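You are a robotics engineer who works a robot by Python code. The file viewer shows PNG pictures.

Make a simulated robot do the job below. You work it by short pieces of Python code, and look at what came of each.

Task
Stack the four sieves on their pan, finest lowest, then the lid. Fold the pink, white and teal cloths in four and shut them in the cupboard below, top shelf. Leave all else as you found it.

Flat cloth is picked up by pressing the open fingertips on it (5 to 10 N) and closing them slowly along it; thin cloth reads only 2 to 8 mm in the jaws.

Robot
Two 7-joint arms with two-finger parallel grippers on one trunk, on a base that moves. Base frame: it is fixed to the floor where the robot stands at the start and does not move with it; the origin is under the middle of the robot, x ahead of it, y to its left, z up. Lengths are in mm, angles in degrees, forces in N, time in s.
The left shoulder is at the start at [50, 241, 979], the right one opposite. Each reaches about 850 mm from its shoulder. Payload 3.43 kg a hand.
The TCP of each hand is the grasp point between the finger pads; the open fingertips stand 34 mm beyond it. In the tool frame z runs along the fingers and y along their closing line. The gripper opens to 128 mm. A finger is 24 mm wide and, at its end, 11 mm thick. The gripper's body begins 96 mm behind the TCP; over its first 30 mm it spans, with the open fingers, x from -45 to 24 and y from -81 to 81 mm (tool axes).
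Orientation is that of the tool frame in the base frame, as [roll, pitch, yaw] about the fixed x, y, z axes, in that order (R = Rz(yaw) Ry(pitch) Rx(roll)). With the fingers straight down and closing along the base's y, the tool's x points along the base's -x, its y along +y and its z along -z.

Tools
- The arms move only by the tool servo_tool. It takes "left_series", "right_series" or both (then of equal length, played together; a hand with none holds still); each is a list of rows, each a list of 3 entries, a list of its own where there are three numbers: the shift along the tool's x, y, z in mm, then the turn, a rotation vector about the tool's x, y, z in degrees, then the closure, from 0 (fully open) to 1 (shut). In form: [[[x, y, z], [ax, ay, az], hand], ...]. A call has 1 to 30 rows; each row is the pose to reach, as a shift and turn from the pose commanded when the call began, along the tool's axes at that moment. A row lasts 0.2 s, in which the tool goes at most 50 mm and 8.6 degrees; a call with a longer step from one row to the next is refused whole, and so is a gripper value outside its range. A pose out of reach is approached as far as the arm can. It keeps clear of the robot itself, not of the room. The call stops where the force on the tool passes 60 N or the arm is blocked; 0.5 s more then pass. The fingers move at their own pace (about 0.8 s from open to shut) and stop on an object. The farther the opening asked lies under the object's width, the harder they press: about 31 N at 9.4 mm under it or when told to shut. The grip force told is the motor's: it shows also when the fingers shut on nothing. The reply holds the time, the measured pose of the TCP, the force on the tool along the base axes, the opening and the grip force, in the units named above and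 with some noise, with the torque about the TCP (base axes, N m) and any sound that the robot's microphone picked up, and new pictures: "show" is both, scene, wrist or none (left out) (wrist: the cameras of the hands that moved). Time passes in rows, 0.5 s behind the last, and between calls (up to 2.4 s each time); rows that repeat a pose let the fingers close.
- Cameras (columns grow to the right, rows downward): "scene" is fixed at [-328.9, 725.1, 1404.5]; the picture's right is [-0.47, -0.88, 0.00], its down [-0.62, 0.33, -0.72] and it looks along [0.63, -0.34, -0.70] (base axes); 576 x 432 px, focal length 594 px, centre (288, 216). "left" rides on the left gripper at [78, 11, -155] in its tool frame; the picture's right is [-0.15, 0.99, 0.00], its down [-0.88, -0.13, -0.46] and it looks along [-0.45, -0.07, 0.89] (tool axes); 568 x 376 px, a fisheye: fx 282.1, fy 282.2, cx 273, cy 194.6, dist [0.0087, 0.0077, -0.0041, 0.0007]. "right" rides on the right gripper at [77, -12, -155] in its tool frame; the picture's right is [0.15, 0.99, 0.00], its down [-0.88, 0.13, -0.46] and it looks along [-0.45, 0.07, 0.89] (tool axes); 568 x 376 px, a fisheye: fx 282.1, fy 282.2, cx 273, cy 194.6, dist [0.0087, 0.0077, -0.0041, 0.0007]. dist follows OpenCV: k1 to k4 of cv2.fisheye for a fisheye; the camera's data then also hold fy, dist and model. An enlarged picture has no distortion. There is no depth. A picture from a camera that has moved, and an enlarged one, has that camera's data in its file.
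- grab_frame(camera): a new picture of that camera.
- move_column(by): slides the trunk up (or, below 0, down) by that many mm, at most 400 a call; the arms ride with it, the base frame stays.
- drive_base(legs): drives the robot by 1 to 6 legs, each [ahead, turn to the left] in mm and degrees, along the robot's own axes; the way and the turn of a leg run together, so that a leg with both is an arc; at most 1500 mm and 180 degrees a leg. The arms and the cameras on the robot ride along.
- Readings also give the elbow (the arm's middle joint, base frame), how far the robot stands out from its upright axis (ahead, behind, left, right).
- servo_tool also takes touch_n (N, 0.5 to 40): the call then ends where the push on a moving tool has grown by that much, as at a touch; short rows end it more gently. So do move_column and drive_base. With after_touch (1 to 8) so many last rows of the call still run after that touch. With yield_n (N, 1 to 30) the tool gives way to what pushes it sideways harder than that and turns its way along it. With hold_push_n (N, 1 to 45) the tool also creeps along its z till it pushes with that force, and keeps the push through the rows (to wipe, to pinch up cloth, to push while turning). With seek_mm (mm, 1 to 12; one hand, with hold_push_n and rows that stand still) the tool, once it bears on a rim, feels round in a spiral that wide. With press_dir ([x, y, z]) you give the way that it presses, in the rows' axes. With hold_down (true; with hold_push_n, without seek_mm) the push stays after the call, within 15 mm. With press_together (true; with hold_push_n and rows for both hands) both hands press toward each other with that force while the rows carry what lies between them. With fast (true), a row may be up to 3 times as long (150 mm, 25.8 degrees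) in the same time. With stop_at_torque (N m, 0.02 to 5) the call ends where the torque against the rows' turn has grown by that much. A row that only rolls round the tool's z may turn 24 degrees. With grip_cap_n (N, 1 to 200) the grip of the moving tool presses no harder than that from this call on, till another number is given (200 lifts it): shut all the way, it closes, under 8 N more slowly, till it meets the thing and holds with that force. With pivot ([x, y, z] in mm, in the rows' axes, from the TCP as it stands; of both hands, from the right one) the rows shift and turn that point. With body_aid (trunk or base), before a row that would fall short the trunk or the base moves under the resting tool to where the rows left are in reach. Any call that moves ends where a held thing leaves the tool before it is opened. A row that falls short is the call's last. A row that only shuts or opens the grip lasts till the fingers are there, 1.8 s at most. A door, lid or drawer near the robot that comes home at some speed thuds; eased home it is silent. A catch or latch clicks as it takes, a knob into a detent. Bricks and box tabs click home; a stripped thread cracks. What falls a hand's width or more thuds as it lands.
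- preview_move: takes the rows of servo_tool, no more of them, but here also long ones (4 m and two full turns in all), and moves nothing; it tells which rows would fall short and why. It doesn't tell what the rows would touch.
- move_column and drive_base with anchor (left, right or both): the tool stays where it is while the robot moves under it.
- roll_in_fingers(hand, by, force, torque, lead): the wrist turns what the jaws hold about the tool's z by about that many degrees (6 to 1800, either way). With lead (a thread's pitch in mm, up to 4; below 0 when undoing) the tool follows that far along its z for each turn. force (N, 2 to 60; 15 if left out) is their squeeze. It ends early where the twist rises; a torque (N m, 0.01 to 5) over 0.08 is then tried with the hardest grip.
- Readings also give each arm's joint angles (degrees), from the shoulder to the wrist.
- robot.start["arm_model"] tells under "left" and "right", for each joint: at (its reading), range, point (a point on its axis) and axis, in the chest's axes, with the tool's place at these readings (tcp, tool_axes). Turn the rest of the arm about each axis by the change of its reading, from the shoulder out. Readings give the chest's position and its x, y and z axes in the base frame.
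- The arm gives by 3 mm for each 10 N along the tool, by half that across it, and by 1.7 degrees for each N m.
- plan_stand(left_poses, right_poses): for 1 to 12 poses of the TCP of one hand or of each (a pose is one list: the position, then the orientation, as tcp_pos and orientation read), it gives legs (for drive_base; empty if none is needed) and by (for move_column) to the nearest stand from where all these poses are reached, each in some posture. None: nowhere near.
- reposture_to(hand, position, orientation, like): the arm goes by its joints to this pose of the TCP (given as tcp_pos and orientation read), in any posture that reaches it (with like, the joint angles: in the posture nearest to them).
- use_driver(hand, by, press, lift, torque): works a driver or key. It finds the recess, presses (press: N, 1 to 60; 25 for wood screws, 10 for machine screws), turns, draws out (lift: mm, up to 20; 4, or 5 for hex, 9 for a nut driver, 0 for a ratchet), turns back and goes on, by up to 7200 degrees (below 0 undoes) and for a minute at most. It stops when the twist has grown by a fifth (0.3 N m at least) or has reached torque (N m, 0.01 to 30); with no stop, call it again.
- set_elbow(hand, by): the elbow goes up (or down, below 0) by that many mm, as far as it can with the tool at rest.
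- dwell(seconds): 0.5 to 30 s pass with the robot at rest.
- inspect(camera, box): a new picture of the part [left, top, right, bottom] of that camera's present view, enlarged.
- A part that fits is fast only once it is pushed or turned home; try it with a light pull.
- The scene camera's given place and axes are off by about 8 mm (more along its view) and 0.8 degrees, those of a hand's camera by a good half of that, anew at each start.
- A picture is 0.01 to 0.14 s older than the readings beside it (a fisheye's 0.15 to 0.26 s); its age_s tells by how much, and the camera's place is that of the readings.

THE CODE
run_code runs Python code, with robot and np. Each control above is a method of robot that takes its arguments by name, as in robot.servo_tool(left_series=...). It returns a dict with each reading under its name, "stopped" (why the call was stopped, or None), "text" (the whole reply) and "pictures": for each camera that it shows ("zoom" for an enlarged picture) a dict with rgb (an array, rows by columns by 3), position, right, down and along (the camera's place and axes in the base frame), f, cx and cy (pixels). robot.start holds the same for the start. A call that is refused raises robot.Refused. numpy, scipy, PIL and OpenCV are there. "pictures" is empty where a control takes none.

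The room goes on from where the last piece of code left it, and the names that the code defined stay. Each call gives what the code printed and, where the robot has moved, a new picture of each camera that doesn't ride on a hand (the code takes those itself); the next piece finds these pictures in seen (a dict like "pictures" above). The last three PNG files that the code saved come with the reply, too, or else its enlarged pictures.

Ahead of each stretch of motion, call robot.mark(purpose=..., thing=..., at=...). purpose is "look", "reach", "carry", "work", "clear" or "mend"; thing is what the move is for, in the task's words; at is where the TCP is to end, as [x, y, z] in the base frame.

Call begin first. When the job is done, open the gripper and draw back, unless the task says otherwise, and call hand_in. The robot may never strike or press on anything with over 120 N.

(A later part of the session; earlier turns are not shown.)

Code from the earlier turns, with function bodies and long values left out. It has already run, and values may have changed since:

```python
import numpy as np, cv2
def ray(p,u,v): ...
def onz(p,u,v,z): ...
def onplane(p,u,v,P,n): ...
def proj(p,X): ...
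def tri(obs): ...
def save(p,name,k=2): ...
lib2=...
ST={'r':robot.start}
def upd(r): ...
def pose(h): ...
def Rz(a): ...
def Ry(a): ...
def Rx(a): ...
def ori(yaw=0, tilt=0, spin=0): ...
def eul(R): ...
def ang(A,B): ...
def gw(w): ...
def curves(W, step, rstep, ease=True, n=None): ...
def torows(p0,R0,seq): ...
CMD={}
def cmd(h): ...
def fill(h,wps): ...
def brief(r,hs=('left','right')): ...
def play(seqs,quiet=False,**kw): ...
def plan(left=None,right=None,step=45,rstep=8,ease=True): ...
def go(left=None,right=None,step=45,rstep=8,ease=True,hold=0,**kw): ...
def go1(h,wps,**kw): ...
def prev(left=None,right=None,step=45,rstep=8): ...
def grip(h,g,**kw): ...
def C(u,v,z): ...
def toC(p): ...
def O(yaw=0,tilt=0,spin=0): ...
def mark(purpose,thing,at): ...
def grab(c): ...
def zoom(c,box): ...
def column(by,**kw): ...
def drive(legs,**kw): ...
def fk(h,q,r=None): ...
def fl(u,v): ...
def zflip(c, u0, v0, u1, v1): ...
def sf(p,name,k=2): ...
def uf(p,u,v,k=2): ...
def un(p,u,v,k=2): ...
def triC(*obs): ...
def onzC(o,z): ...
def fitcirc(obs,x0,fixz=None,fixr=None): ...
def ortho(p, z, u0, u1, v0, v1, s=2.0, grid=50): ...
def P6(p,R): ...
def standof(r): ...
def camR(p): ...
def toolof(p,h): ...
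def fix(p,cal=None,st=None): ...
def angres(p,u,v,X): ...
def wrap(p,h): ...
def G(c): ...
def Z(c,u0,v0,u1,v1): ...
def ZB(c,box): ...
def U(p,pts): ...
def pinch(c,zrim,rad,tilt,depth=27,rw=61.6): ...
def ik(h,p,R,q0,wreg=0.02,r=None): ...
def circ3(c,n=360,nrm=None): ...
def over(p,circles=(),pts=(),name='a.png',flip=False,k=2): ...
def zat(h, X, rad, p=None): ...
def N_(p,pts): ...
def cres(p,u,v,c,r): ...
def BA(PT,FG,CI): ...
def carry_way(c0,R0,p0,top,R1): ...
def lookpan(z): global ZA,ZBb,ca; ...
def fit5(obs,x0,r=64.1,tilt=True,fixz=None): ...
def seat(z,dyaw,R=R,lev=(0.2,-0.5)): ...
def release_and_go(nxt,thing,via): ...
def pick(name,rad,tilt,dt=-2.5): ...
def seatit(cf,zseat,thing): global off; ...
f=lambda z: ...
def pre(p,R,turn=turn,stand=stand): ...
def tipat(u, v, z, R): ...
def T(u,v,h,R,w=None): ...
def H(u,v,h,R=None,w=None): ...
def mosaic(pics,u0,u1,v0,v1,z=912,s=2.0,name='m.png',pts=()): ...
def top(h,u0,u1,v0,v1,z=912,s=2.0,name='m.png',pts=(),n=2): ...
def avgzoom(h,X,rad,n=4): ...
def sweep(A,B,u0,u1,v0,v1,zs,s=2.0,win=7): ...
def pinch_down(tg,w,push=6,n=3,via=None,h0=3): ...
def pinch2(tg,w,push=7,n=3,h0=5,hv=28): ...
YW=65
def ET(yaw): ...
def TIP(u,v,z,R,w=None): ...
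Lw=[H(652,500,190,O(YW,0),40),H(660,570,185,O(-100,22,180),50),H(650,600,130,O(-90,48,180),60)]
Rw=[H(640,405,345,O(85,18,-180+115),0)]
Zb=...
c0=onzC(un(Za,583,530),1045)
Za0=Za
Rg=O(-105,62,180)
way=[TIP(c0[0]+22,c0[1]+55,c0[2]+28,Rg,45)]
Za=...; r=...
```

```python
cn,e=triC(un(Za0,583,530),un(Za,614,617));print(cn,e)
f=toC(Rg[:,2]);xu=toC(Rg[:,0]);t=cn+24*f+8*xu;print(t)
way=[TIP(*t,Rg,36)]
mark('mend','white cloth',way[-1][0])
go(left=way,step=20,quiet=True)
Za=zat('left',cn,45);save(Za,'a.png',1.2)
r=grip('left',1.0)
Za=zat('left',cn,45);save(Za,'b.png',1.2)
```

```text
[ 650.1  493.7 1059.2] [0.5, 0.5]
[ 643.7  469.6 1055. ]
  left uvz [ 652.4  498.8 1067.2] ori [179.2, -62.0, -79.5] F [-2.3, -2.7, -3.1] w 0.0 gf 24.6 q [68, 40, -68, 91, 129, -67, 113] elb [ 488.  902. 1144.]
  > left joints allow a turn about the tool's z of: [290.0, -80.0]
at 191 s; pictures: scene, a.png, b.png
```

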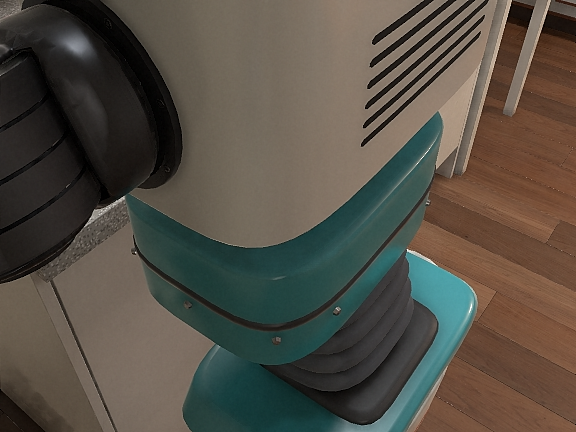

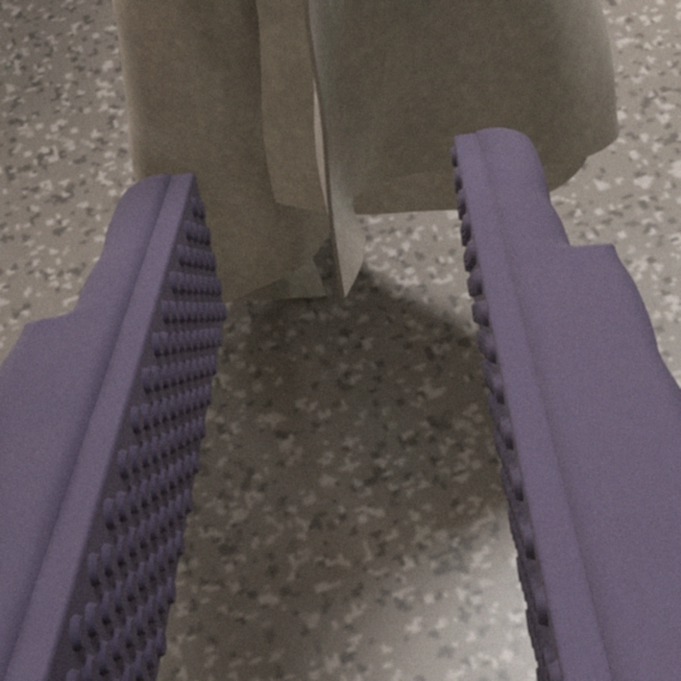

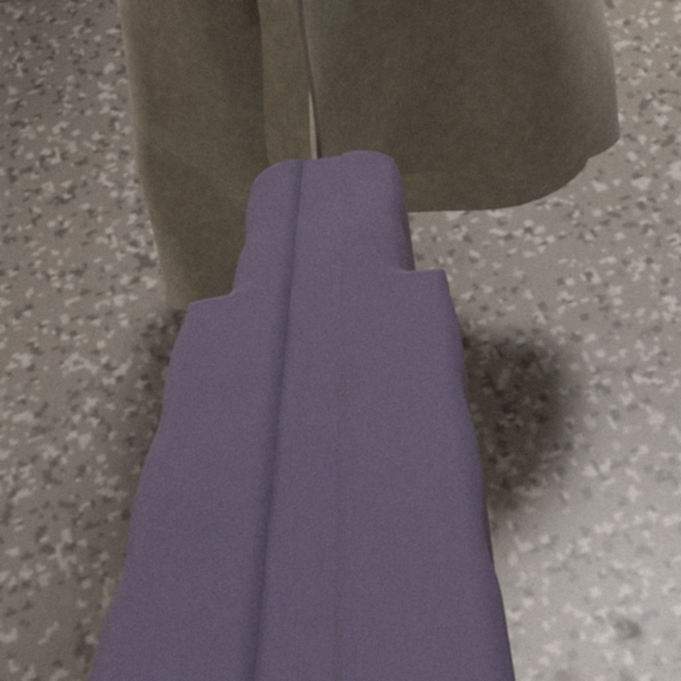

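```python
print(triC(un(Za0,583,530),un(Za,344,297,1.2)))
print(toC(Za0['position']),toC(Za['position']))
for z in (1000,1015,1030,1045): print(z,onzC(un(Za0,583,530),z),onzC(un(Za,344,297,1.2),z))
Zb=zat('right',(650,460,1030),90);over(Zb,pts=[onzC(un(Za0,583,530),z) for z in (1000,1015,1030,1045)],name='b.png')
```

```text
(array([ 648.8,  482.5, 1051.8]), [2.1, 2.1])
[ 637.3  686.5 1222.1] [ 664.8  597.6 1208.8]
1000 [ 654.6  422.7 1000. ] [ 641.   442.7 1000. ]
1015 [ 653.4  440.5 1015. ] [ 642.7  453.8 1015. ]
1030 [ 652.3  458.3 1030. ] [ 644.4  465.  1030. ]
1045 [ 651.1  476.2 1045. ] [ 646.1  476.1 1045. ]
at 191 s; pictures: b.png
```

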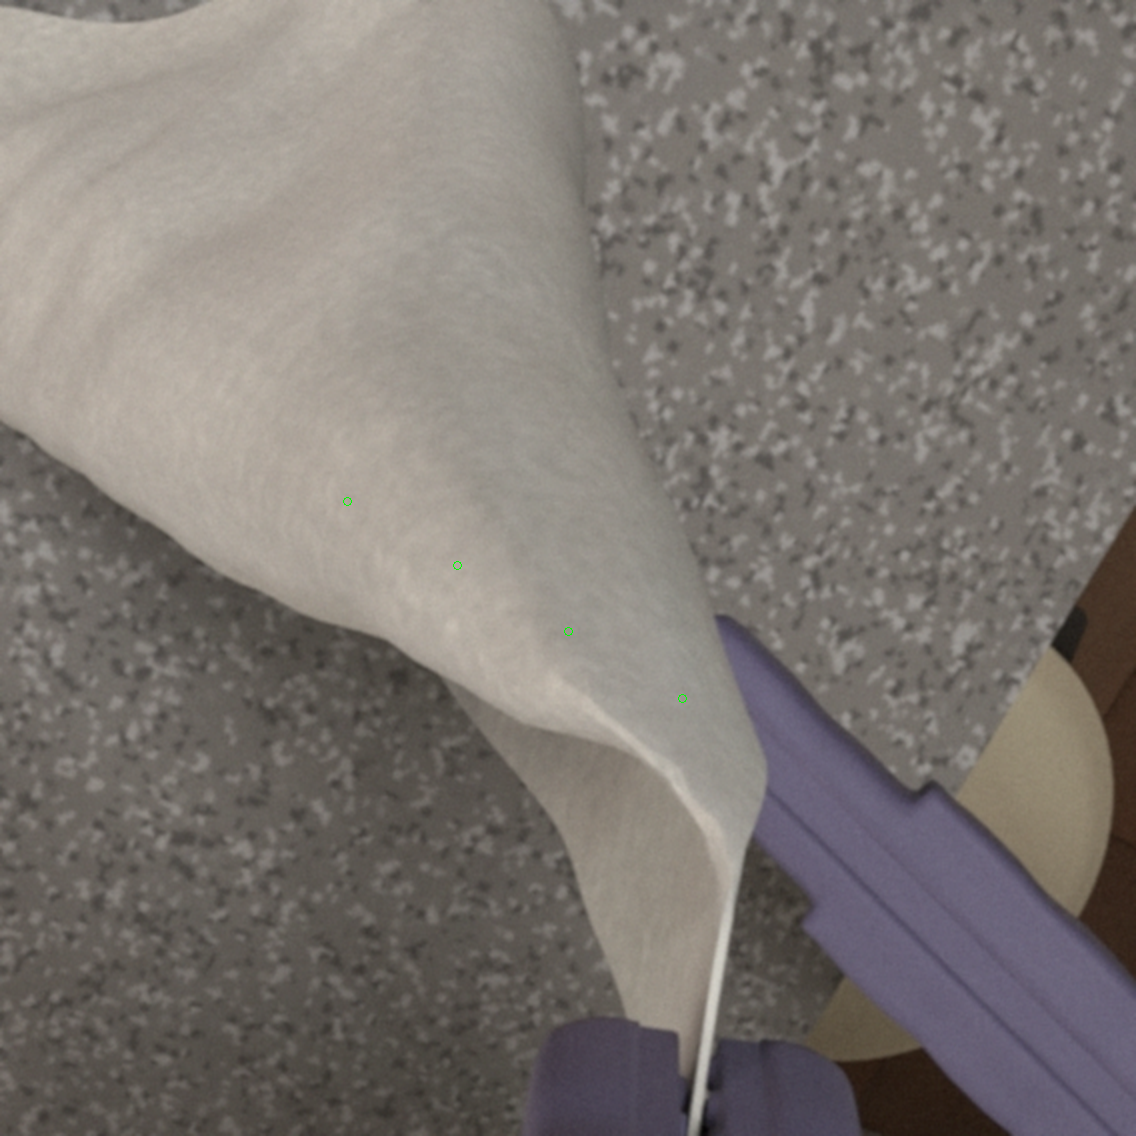

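```python
CMD.pop('left',None)
cn=np.array([646.,472,1041]);t=cn+24*f+8*xu
mark('mend','white cloth',TIP(*t,Rg)[0])
p,R=pose('left');play({'left':[(p,R,gw(32))]},quiet=True)
go(left=[TIP(*t,Rg,32)],step=14,quiet=True)
Za1=zat('left',cn,45);save(Za1,'a.png',1.2)
r=grip('left',1.0)
Za=zat('left',cn,45);save(Za,'b.png',1.2)
```

```text
left uvz [ 647.   476.8 1052.6] ori [179.9, -61.6, -79.7] F [-2.5, 0.6, -3.4] w 1.9 gf 30.9 q [67, 38, -69, 93, 126, -63, 114] elb [ 492.  893. 1136.]
  > left joints allow a turn about the tool's z of: [290.0, -80.0]
at 194 s; pictures: scene, a.png, b.png
```

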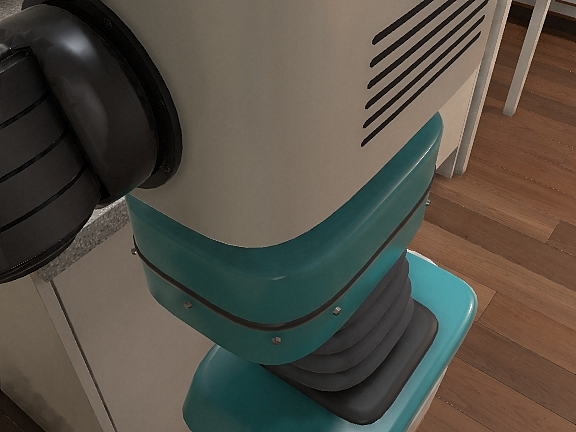

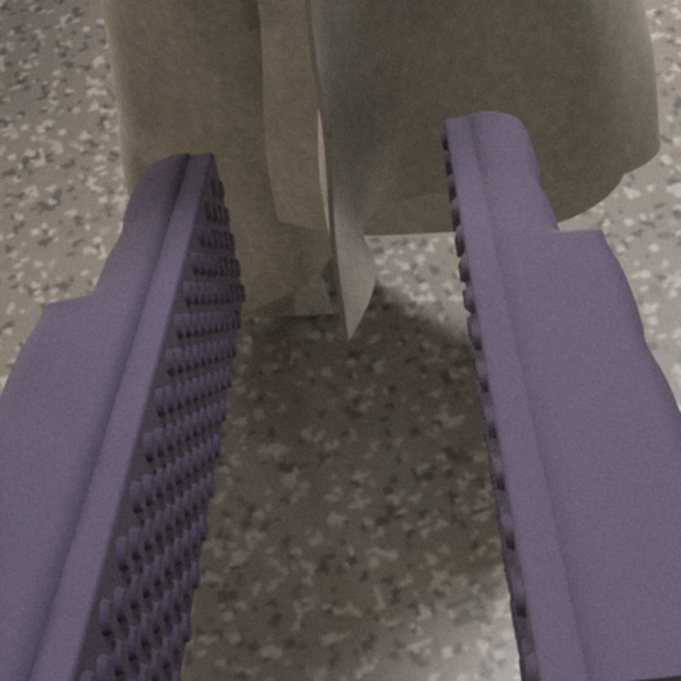

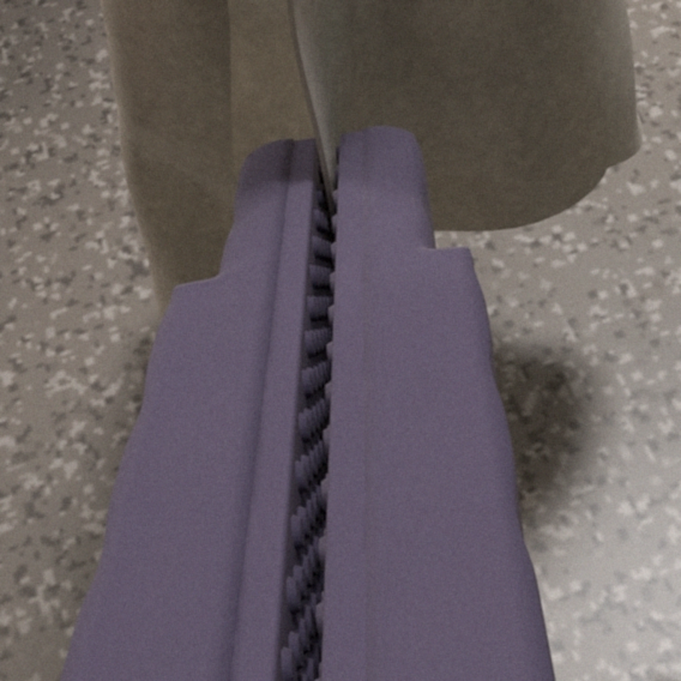

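```python
RLi=O(-90,15,180);RRi=O(90,15,-180)
Lw=[H(630,520,190,O(-98,42,180),0),H(590,565,270,O(-92,22,180),0),H(560,570,290,RLi,0)]
Rw=[H(630,385,335,O(87,18,-180+70),0),H(590,340,305,O(90,16,-180+20),0),H(560,320,290,RRi,0)]
r=prev(left=Lw,right=Rw)
if 'every row' in r['text']:
    mark('mend','white cloth',Lw[-1][0])
    r=go(left=Lw,right=Rw,step=32,rstep=8)
    Za=zat('left',(560,520,1050),130);save(Za,'a.png',1.5);Zb=zat('right',(560,370,1050),130);save(Zb,'b.png',1.5)
```

```text
16 rows: every row is in reach
  left uvz [ 559.8  578.5 1233.5] ori [179.8, -14.9, -64.7] F [-1.2, -0.7, -3.4] w 1.9 gf 30.9 q [116, 40, -76, 108, 124, -97, 166] elb [ 475.  902. 1343.]
  right uvz [ 559.9  312.7 1232.7] ori [179.9, -14.5, 115.1] F [2.2, -0.4, 2.4] w 1.6 gf 31.3 q [125, 50, -86, 110, -51, 95, -21] elb [ 434.    3. 1352.]
  > left joints allow a turn about the tool's z of: [340.0, -10.0]
  > right joints allow a turn about the tool's z of: [220.0, -160.0]
at 200 s; pictures: scene, a.png, b.png
```

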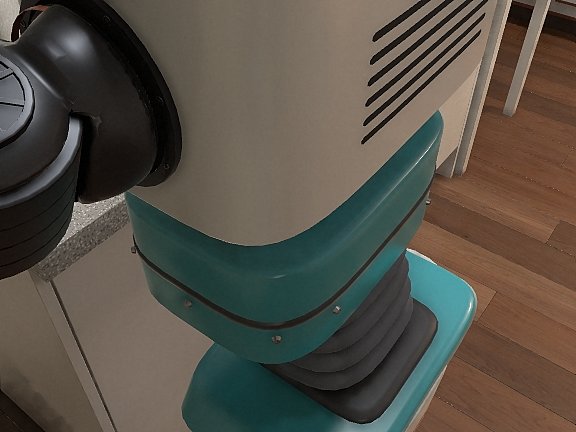

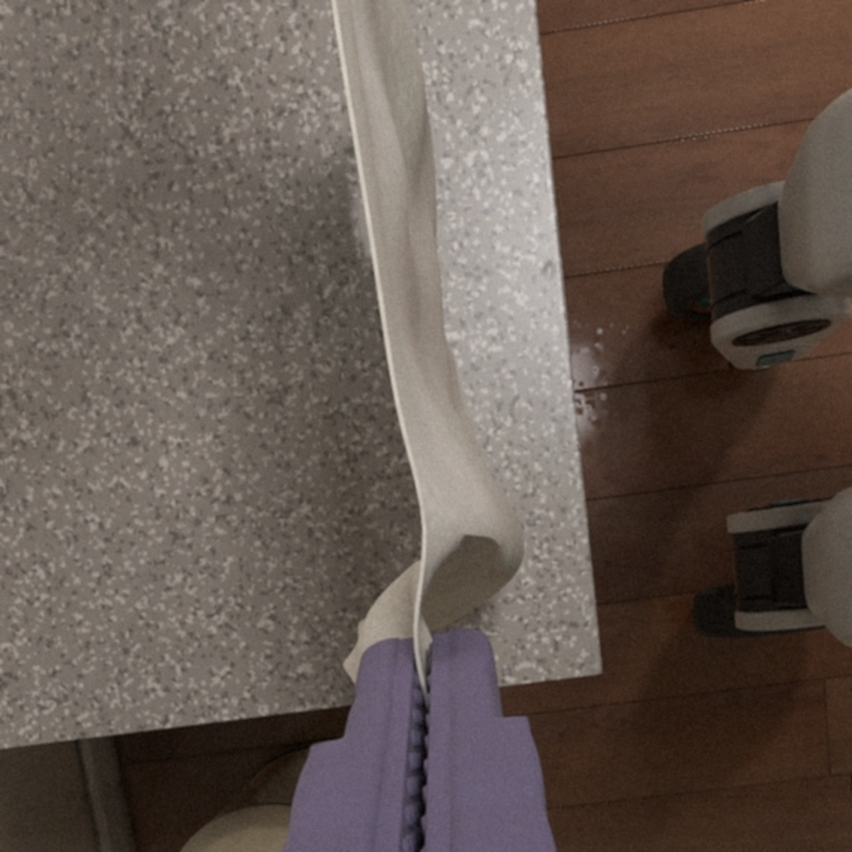

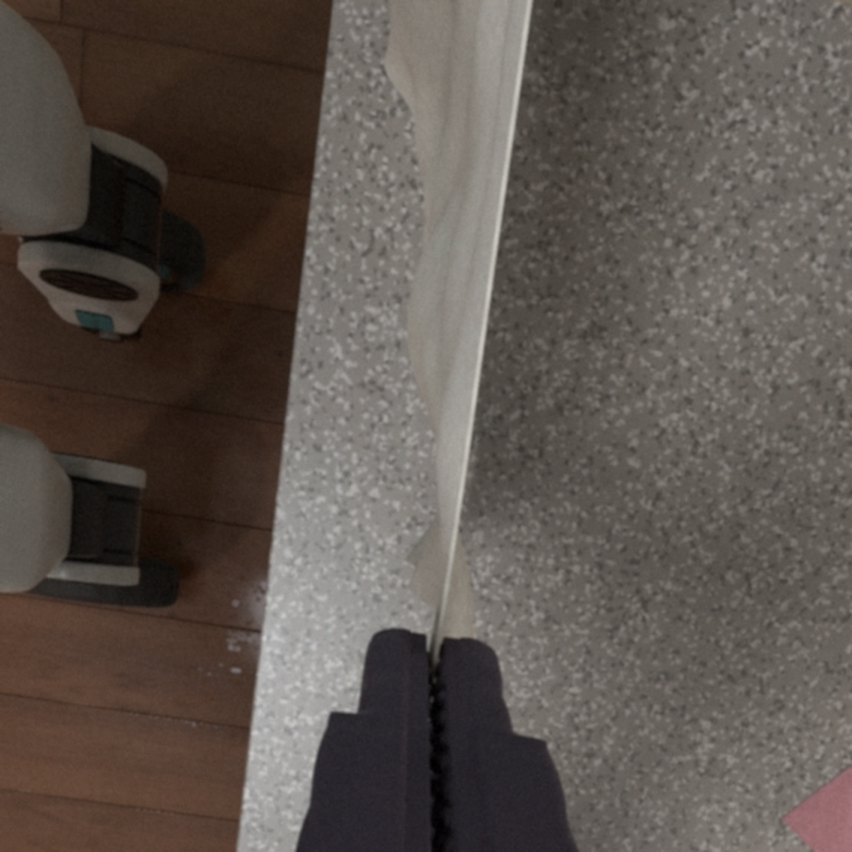

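```python
RLi=O(-90,3,180);RRi=O(90,3,-180)
Lw=[H(590,572,255,O(-90,7,180),0),H(665,572,185,RLi,0),H(752,572,116,RLi,0)]
Rw=[H(590,318,255,O(90,7,-180),0),H(665,318,185,RRi,0),H(752,318,116,RRi,0)]
r=prev(left=Lw,right=Rw)
if 'every row' in r['text']:
    mark('work','white cloth',Lw[-1][0])
    r=go(left=Lw,right=Rw,step=24)
    top('left',540,820,430,630,s=3.2,name='a.png');top('right',540,820,260,460,s=3.2,name='b.png')
```

```text
8 rows: every row is in reach
  left uvz [ 751.9  573.5 1060.7] ori [-179.9, -3.0, -64.9] F [-1.3, -0.3, -4.3] w 1.9 gf 30.7 q [101, 21, -96, 72, 102, -89, 141] elb [ 547.  806. 1285.]
  right uvz [ 752.5  316.3 1060.2] ori [179.9, -2.7, 115.1] F [0.4, -1.6, 1.0] w 1.6 gf 31.3 q [104, 29, -101, 77, -74, 87, -42] elb [ 535.   98. 1295.]
  > left joints allow a turn about the tool's z of: [310.0, -30.0]
  > right joints allow a turn about the tool's z of: [230.0, -130.0]
at 205 s; pictures: scene, a.png, b.png
```

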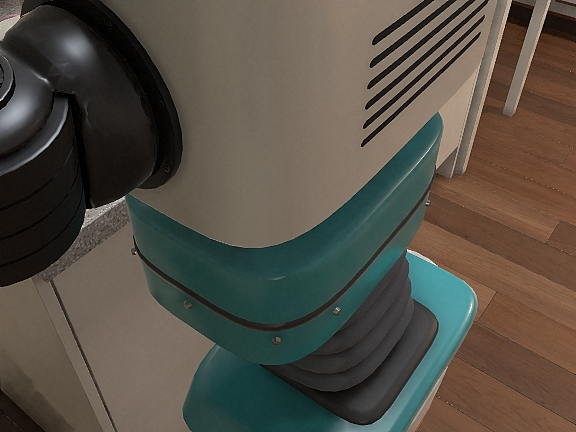

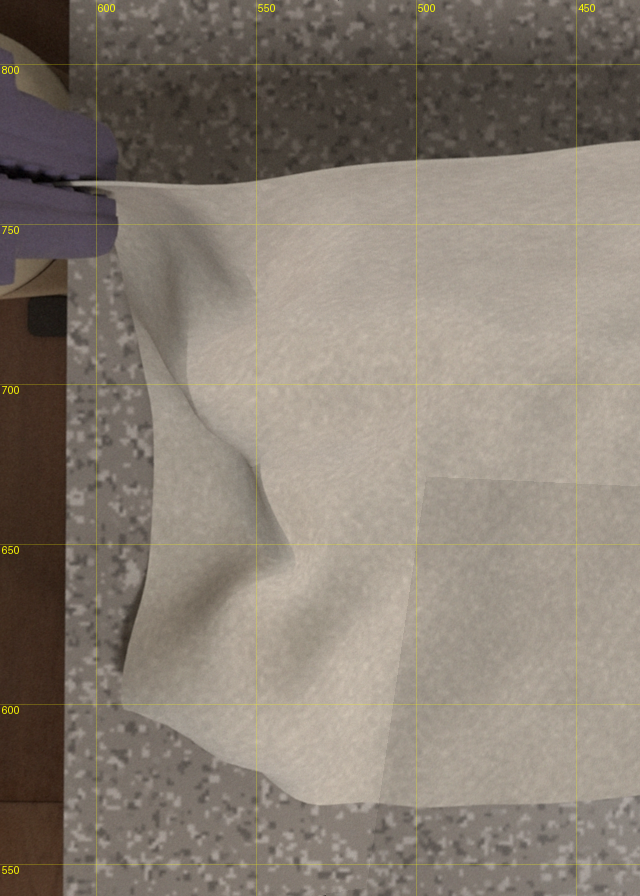

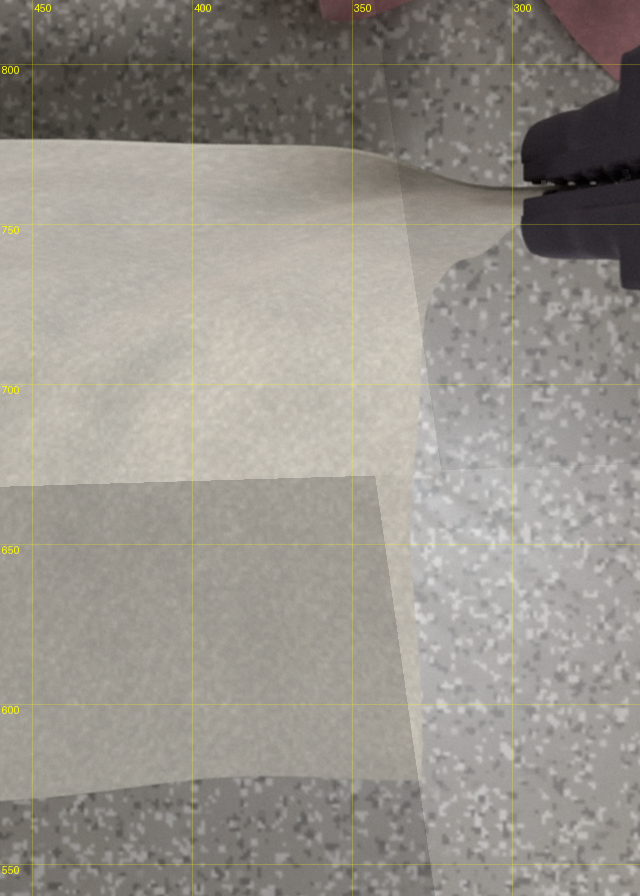

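```python
import inspect as _i
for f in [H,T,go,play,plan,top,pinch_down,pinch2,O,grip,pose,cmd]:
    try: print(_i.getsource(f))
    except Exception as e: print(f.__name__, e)
print(pose('left'),pose('right'))
```

```text
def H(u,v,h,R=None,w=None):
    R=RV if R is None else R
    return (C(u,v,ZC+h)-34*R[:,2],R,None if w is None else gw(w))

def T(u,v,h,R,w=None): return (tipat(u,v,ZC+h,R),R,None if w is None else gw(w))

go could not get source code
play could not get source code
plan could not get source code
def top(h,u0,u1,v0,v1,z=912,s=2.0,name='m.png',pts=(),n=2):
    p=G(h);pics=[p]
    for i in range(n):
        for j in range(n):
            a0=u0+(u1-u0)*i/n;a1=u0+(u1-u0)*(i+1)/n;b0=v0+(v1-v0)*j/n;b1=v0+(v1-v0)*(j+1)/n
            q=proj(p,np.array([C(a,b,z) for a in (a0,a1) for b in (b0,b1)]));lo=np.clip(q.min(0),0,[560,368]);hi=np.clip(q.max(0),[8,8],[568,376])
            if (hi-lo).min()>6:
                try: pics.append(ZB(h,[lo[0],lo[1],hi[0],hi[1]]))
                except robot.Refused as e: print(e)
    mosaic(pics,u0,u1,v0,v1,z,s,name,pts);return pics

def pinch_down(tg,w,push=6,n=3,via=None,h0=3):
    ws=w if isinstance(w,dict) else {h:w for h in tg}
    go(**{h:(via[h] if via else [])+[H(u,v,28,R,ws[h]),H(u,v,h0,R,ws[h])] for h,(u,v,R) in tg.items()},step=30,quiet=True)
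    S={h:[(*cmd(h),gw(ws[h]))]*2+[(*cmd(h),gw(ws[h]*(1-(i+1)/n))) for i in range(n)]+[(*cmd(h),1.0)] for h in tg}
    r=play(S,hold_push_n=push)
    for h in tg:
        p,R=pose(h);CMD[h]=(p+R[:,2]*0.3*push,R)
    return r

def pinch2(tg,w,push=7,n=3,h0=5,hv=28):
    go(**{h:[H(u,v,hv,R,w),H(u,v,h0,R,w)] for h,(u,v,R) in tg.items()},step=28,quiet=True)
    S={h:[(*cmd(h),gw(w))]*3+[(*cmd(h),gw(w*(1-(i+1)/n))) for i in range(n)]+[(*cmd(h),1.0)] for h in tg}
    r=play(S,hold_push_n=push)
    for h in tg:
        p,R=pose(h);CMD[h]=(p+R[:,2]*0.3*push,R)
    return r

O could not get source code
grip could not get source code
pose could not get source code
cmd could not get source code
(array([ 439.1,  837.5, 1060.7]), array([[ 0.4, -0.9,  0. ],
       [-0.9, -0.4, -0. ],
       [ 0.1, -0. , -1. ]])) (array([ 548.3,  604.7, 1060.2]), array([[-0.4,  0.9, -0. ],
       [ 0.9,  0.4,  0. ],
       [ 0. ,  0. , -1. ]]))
at 205 s; pictures: none, as the robot has not moved
```

```python
pl=G('left');pr=G('right')
save(pl,'a.png',2);save(pr,'b.png',2)
for h in ('left','right'):
    p,R=pose(h);print(h,toC(p),toC(p+34*R[:,2]),CMD.get(h))
print(ST['r']['text'])
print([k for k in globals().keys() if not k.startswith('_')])
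```

```text
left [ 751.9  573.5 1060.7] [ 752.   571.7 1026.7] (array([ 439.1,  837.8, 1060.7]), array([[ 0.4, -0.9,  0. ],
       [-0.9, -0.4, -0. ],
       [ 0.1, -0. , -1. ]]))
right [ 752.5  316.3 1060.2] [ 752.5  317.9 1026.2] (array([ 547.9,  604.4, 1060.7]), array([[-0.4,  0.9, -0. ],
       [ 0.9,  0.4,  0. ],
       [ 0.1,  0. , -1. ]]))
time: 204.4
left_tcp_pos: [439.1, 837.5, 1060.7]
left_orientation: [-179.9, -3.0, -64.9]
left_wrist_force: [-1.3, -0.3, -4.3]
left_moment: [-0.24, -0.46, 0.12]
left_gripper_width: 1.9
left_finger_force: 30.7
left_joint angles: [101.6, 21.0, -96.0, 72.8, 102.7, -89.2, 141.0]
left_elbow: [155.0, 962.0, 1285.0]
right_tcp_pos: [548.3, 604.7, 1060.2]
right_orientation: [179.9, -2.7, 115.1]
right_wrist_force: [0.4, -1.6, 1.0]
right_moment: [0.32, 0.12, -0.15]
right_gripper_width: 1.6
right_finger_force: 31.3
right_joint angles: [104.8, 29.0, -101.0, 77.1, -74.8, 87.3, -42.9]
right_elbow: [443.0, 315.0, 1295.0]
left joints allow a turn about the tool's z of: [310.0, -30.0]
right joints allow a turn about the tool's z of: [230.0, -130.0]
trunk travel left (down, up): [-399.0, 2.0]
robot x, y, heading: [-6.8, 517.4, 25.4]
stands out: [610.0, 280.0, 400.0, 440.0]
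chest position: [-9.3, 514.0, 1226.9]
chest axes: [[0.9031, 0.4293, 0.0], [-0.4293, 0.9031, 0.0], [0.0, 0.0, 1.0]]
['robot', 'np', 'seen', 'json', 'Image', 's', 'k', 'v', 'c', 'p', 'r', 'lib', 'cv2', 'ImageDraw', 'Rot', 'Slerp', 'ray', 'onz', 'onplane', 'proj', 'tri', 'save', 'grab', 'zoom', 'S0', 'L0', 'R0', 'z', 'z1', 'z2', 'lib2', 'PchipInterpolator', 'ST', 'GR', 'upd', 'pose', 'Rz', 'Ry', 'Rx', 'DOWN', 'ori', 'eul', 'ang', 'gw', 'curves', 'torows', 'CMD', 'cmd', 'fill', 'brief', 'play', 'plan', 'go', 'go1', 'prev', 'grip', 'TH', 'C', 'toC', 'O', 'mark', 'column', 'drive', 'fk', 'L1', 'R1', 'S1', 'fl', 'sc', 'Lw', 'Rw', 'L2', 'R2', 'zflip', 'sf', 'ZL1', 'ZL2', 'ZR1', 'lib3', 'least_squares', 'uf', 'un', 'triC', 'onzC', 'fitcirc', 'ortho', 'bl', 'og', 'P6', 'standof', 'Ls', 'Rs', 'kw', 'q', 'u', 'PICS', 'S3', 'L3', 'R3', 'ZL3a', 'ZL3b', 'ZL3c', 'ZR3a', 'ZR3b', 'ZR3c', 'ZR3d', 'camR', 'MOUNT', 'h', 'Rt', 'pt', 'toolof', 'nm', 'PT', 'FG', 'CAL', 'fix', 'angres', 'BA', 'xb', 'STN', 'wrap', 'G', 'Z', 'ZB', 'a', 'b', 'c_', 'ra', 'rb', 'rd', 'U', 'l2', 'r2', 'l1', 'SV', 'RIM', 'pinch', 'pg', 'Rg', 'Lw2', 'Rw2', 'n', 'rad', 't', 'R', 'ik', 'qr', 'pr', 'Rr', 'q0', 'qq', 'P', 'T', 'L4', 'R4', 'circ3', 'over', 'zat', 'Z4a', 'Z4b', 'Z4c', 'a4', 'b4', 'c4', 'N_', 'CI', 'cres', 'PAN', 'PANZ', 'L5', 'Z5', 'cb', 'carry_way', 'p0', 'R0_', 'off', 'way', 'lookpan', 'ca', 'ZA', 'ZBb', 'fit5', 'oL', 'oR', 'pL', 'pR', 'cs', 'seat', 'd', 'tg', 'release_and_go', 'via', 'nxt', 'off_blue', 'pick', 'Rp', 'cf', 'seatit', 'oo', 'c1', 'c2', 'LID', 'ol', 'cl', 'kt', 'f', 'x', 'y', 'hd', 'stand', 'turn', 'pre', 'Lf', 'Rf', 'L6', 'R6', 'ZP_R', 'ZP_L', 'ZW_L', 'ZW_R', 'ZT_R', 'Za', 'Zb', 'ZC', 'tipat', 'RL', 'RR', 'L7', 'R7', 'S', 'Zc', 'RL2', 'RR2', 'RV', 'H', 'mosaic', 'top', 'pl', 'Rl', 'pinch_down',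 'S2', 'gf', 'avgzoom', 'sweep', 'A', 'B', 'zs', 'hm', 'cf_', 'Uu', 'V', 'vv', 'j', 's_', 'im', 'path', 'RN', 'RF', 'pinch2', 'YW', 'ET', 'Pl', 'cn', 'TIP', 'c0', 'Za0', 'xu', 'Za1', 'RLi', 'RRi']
at 205 s; pictures: a.png, b.png
```

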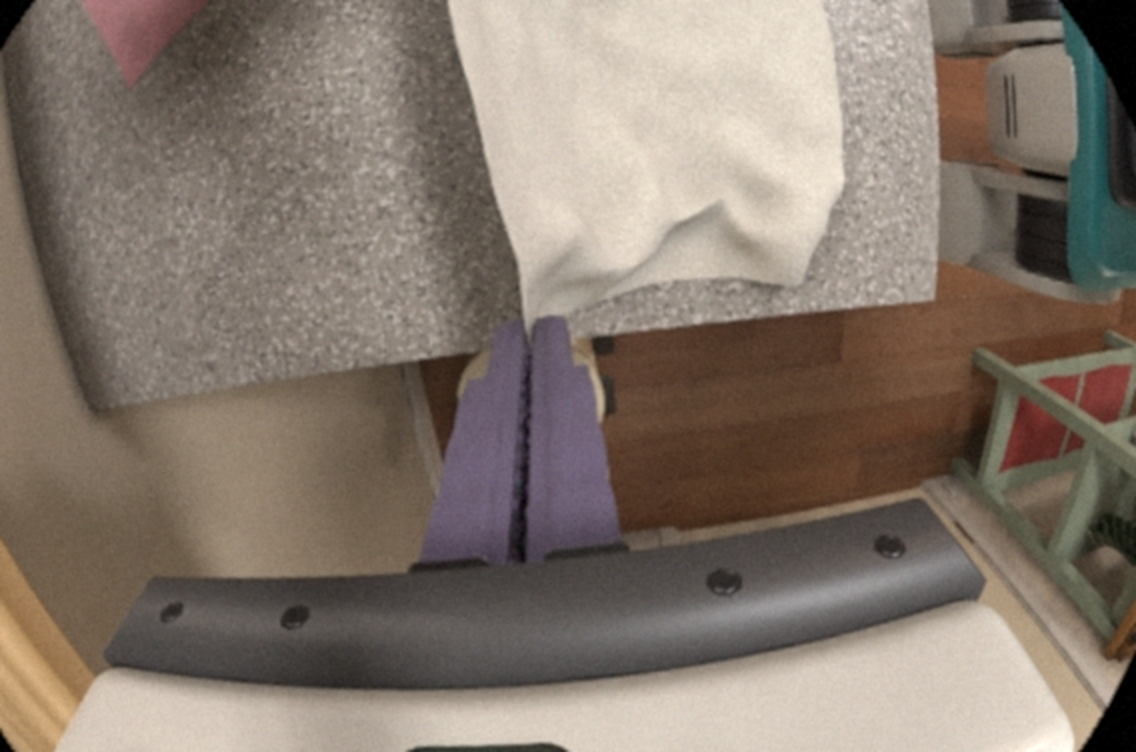

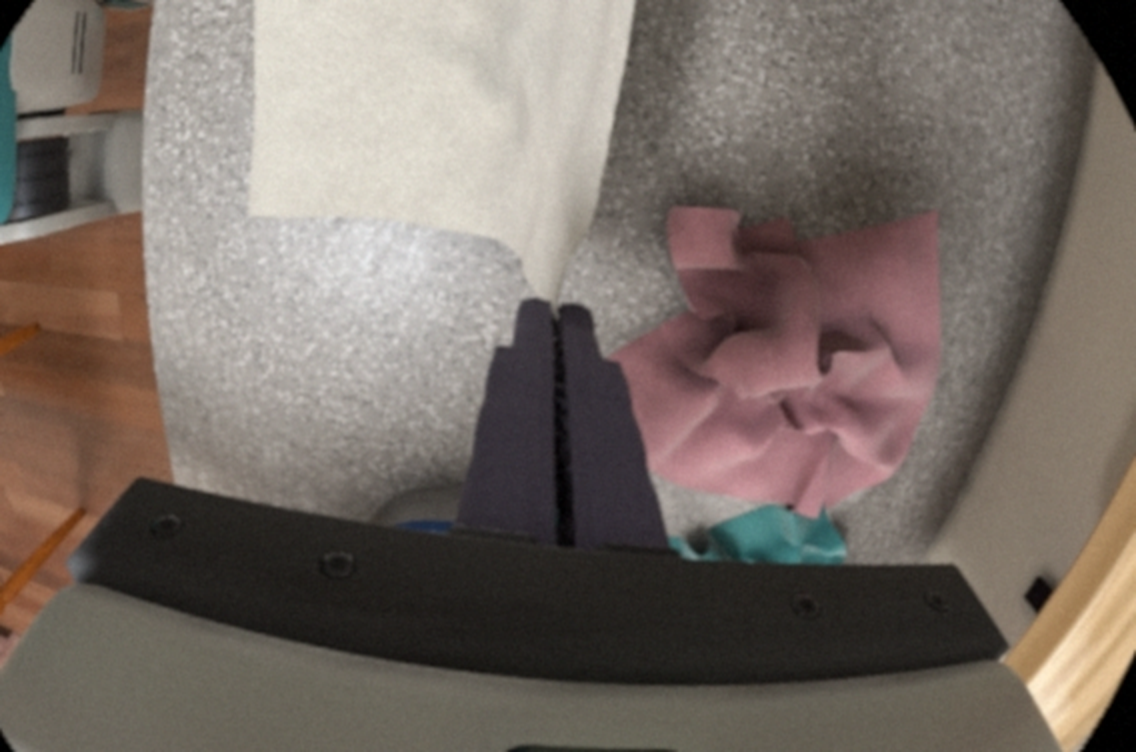

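```python
top('left',520,800,400,640,s=3.0,name='a.png');top('right',520,800,280,520,s=3.0,name='b.png')
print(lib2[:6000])
```

```text
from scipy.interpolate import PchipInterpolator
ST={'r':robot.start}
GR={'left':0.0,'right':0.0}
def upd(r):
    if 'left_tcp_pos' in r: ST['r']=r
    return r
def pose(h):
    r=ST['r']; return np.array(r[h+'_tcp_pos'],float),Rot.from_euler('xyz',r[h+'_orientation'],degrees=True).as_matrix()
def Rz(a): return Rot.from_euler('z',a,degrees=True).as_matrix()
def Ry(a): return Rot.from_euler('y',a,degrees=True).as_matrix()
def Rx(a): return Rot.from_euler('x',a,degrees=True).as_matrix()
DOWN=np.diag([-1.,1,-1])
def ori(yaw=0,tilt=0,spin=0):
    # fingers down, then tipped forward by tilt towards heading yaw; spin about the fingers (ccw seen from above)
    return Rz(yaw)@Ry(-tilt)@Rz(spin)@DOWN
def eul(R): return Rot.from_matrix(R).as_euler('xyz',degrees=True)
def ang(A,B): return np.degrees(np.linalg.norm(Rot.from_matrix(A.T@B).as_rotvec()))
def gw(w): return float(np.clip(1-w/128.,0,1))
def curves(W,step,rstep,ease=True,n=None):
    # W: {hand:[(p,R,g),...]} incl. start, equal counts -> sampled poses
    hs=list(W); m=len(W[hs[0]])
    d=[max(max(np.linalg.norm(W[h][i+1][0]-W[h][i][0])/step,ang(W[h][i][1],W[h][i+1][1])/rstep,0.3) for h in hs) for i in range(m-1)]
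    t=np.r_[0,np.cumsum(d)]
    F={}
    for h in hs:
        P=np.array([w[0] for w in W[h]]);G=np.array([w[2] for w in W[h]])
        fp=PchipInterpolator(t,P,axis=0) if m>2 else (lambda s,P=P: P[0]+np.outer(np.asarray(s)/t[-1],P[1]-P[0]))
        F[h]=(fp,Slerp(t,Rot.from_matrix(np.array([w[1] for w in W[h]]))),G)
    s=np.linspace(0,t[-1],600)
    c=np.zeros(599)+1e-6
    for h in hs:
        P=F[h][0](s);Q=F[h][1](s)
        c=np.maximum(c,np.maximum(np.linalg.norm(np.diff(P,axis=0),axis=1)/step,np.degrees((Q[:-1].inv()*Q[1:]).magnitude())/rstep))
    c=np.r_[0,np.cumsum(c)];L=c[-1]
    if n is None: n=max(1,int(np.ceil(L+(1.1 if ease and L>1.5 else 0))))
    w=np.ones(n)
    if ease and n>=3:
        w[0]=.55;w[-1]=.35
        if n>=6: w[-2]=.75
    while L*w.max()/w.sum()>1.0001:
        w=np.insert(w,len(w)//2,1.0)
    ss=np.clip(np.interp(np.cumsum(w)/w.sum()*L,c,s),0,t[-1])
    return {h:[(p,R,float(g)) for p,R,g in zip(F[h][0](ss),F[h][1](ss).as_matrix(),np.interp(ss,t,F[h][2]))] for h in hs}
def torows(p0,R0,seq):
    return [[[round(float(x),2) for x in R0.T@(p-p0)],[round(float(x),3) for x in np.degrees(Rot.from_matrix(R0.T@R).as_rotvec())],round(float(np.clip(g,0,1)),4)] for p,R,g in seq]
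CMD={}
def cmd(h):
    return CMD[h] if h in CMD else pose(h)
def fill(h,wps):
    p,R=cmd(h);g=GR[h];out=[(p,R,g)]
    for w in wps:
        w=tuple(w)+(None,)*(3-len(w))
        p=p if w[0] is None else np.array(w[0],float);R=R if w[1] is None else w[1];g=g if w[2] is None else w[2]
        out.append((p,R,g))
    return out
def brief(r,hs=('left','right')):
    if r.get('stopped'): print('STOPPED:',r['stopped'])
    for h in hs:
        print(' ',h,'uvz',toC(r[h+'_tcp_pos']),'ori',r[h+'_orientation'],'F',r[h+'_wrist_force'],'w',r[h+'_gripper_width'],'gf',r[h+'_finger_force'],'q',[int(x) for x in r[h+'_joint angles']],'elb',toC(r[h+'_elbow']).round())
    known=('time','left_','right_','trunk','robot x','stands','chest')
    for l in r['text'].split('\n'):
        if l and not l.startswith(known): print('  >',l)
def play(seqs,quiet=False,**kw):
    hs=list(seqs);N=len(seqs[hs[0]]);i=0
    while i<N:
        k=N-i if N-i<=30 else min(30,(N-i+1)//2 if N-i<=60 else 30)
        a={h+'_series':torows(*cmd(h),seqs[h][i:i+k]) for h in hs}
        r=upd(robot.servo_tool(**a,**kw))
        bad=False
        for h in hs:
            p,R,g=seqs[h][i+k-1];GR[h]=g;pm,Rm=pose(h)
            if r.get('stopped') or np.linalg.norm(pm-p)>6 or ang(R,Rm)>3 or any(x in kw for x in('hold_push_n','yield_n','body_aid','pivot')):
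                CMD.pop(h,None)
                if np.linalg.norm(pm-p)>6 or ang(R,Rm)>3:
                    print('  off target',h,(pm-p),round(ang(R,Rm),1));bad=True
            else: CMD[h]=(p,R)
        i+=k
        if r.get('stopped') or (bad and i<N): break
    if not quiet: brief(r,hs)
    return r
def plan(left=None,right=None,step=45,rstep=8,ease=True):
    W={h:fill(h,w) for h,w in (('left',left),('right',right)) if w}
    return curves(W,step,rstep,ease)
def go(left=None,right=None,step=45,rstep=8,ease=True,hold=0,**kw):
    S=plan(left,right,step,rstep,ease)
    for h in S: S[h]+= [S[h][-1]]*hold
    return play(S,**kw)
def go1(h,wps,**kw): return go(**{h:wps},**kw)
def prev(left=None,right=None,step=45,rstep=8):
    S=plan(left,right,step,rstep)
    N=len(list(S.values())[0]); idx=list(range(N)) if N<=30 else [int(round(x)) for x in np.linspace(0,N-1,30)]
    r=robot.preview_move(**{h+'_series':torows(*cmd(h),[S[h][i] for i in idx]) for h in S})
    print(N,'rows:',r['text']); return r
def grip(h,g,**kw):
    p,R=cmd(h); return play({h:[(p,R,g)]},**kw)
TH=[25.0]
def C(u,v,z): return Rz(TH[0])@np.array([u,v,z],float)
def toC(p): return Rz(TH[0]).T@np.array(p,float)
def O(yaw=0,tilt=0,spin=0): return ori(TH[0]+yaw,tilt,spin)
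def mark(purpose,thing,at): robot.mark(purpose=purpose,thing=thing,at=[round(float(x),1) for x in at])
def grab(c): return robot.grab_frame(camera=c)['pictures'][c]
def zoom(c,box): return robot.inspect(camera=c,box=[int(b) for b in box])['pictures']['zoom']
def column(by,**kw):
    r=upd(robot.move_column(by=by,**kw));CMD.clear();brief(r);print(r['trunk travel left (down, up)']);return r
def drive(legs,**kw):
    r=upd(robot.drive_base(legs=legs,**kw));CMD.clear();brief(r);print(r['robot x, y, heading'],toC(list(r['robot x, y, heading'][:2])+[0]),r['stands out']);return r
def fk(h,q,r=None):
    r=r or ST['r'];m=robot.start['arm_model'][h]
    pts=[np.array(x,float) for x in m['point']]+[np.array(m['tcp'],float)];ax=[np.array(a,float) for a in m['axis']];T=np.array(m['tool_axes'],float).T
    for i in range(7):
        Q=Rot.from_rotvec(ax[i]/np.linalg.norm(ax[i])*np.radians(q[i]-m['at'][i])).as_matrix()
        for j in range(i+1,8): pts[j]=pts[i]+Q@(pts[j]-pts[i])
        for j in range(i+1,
at 205 s; pictures: a.png, b.png
```

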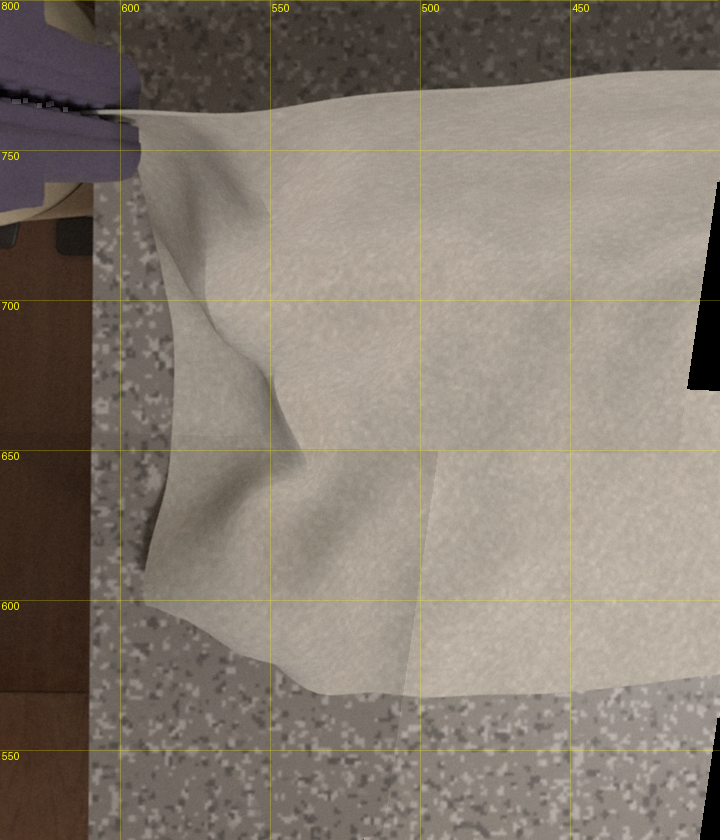

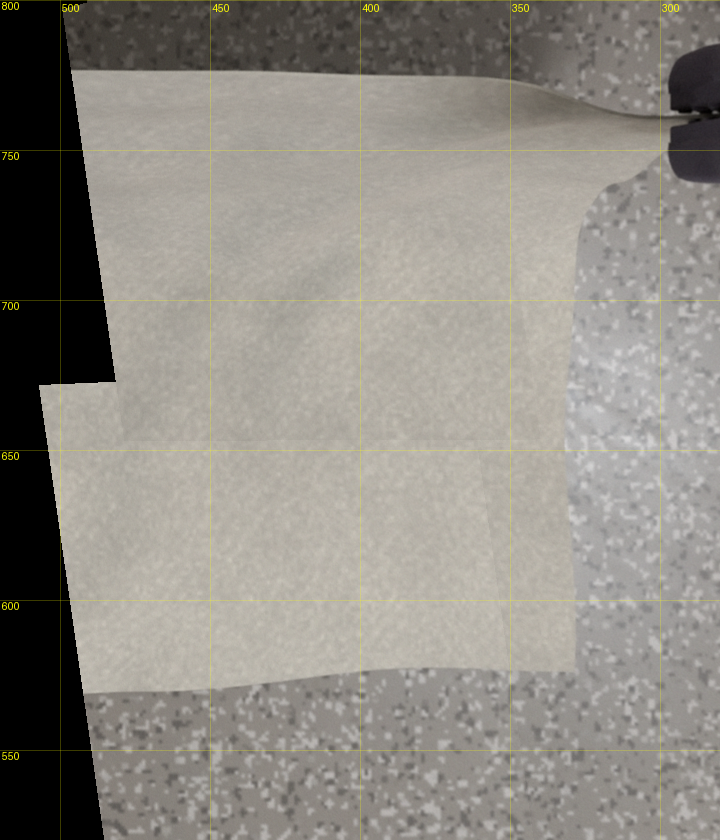

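```python
mark('work','white cloth',H(782,540,112,RLi)[0])
r=go(left=[H(782,540,112,RLi,0)],right=[H(782,284,112,RRi,0)],step=14)
top('left',540,820,380,620,s=3.0,name='a.png');top('right',540,820,250,490,s=3.0,name='b.png')
```

```text
left uvz [ 781.7  542.  1057.1] ori [-180.0, -3.0, -64.9] F [-2.0, -1.8, -3.6] w 1.9 gf 31.2 q [99, 11, -95, 58, 102, -90, 136] elb [ 560.  757. 1278.]
  right uvz [ 782.6  282.1 1057.1] ori [179.9, -2.7, 115.0] F [1.7, -1.4, 0.6] w 1.6 gf 31.1 q [103, 28, -101, 68, -75, 88, -51] elb [ 536.   99. 1288.]
  > left joints allow a turn about the tool's z of: [300.0, -40.0]
  > right joints allow a turn about the tool's z of: [230.0, -120.0]
at 206 s; pictures: scene, a.png, b.png
```

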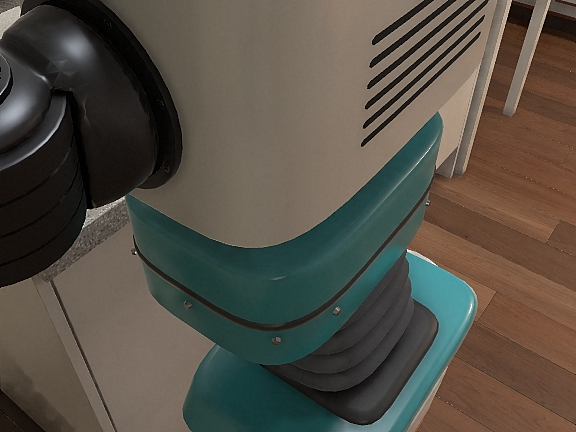

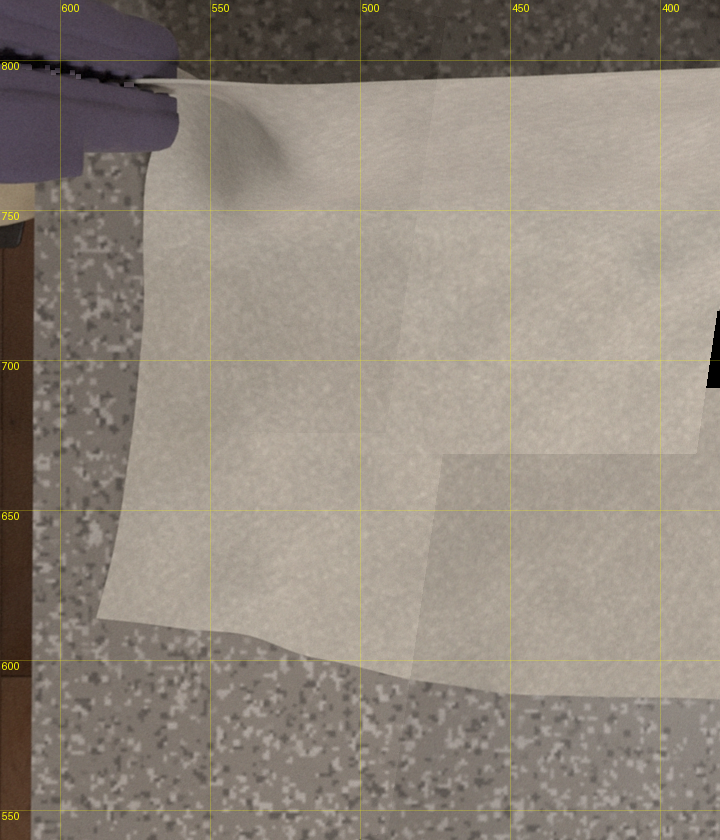

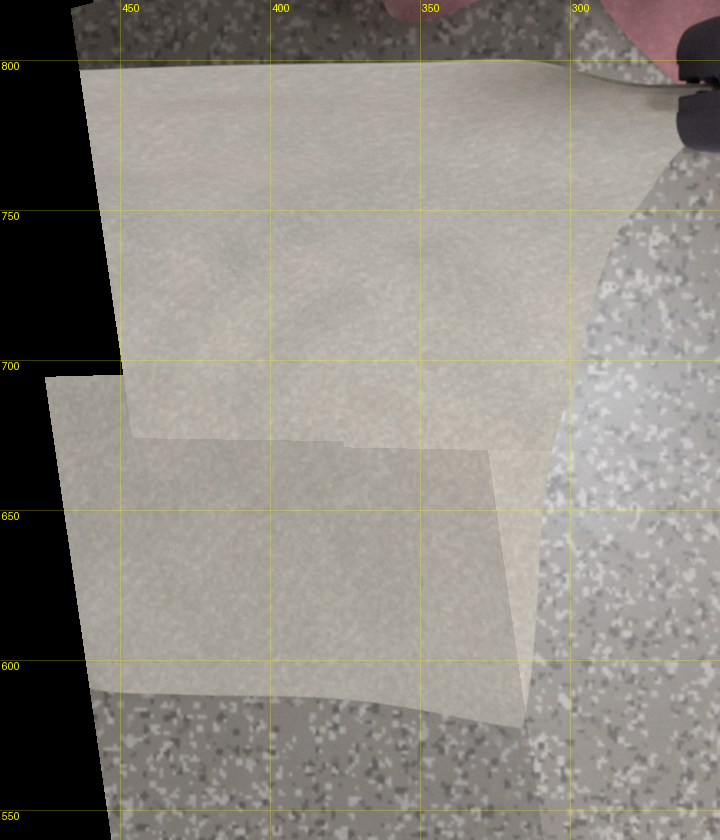

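```python
def foldway(cl,cr,yaw_extra=0,inp=20,half=139,span=255.5,tl=(8,16,22,25),hend=14):
    cl=np.array(cl,float);cr=np.array(cr,float);e=(cl-cr)/np.linalg.norm(cl-cr);up=np.array([e[1],-e[0]]);yaw=np.degrees(np.arctan2(up[1],up[0]))
    m=(cl+cr)/2;out={}
    for h,sg in(('left',1),('right',-1)):
        W=[]
        for (s,hh),t in zip([(half-10,108),(half-62,88),(half-104,48),(inp,hend)],tl):
            p=m+up*s+e*sg*span/2;W.append(H(p[0],p[1],hh,O(yaw,t,90*sg),0))
        out[h]=W
    return out,yaw,up,e
FW,yaw,up,e=foldway((614,588),(577,315));print(yaw)
r=prev(**FW,step=30)
```

```text
-7.718332794007575
10 rows: every row is in reach
at 206 s; pictures: scene
```

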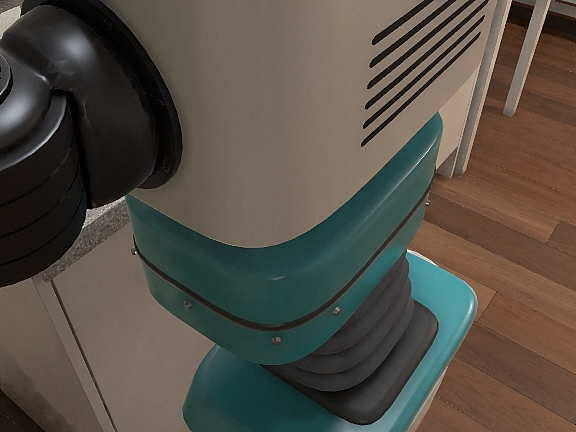

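```python
mark('work','white cloth',FW['left'][-1][0])
r=go(**FW,step=28)
top('left',540,820,380,620,s=3.0,name='a.png');top('right',540,820,250,490,s=3.0,name='b.png')
```

```text
left uvz [618.  577.3 956.4] ori [-155.2, 0.1, -72.7] F [-0.1, -0.1, -2.1] w 1.9 gf 31.2 q [74, 38, -86, 129, 52, -89, 172] elb [ 502.  890. 1161.]
  right uvz [584.3 325.  955.1] ori [154.8, -0.1, 107.2] F [2.6, -1.9, 3.6] w 1.6 gf 30.7 q [103, 36, -117, 138, -121, 78, 25] elb [ 516.   59. 1277.]
  > left joints allow a turn about the tool's z of: [360.0, -30.0]
  > right joints allow a turn about the tool's z of: [180.0, -220.0]
at 209 s; pictures: scene, a.png, b.png
```

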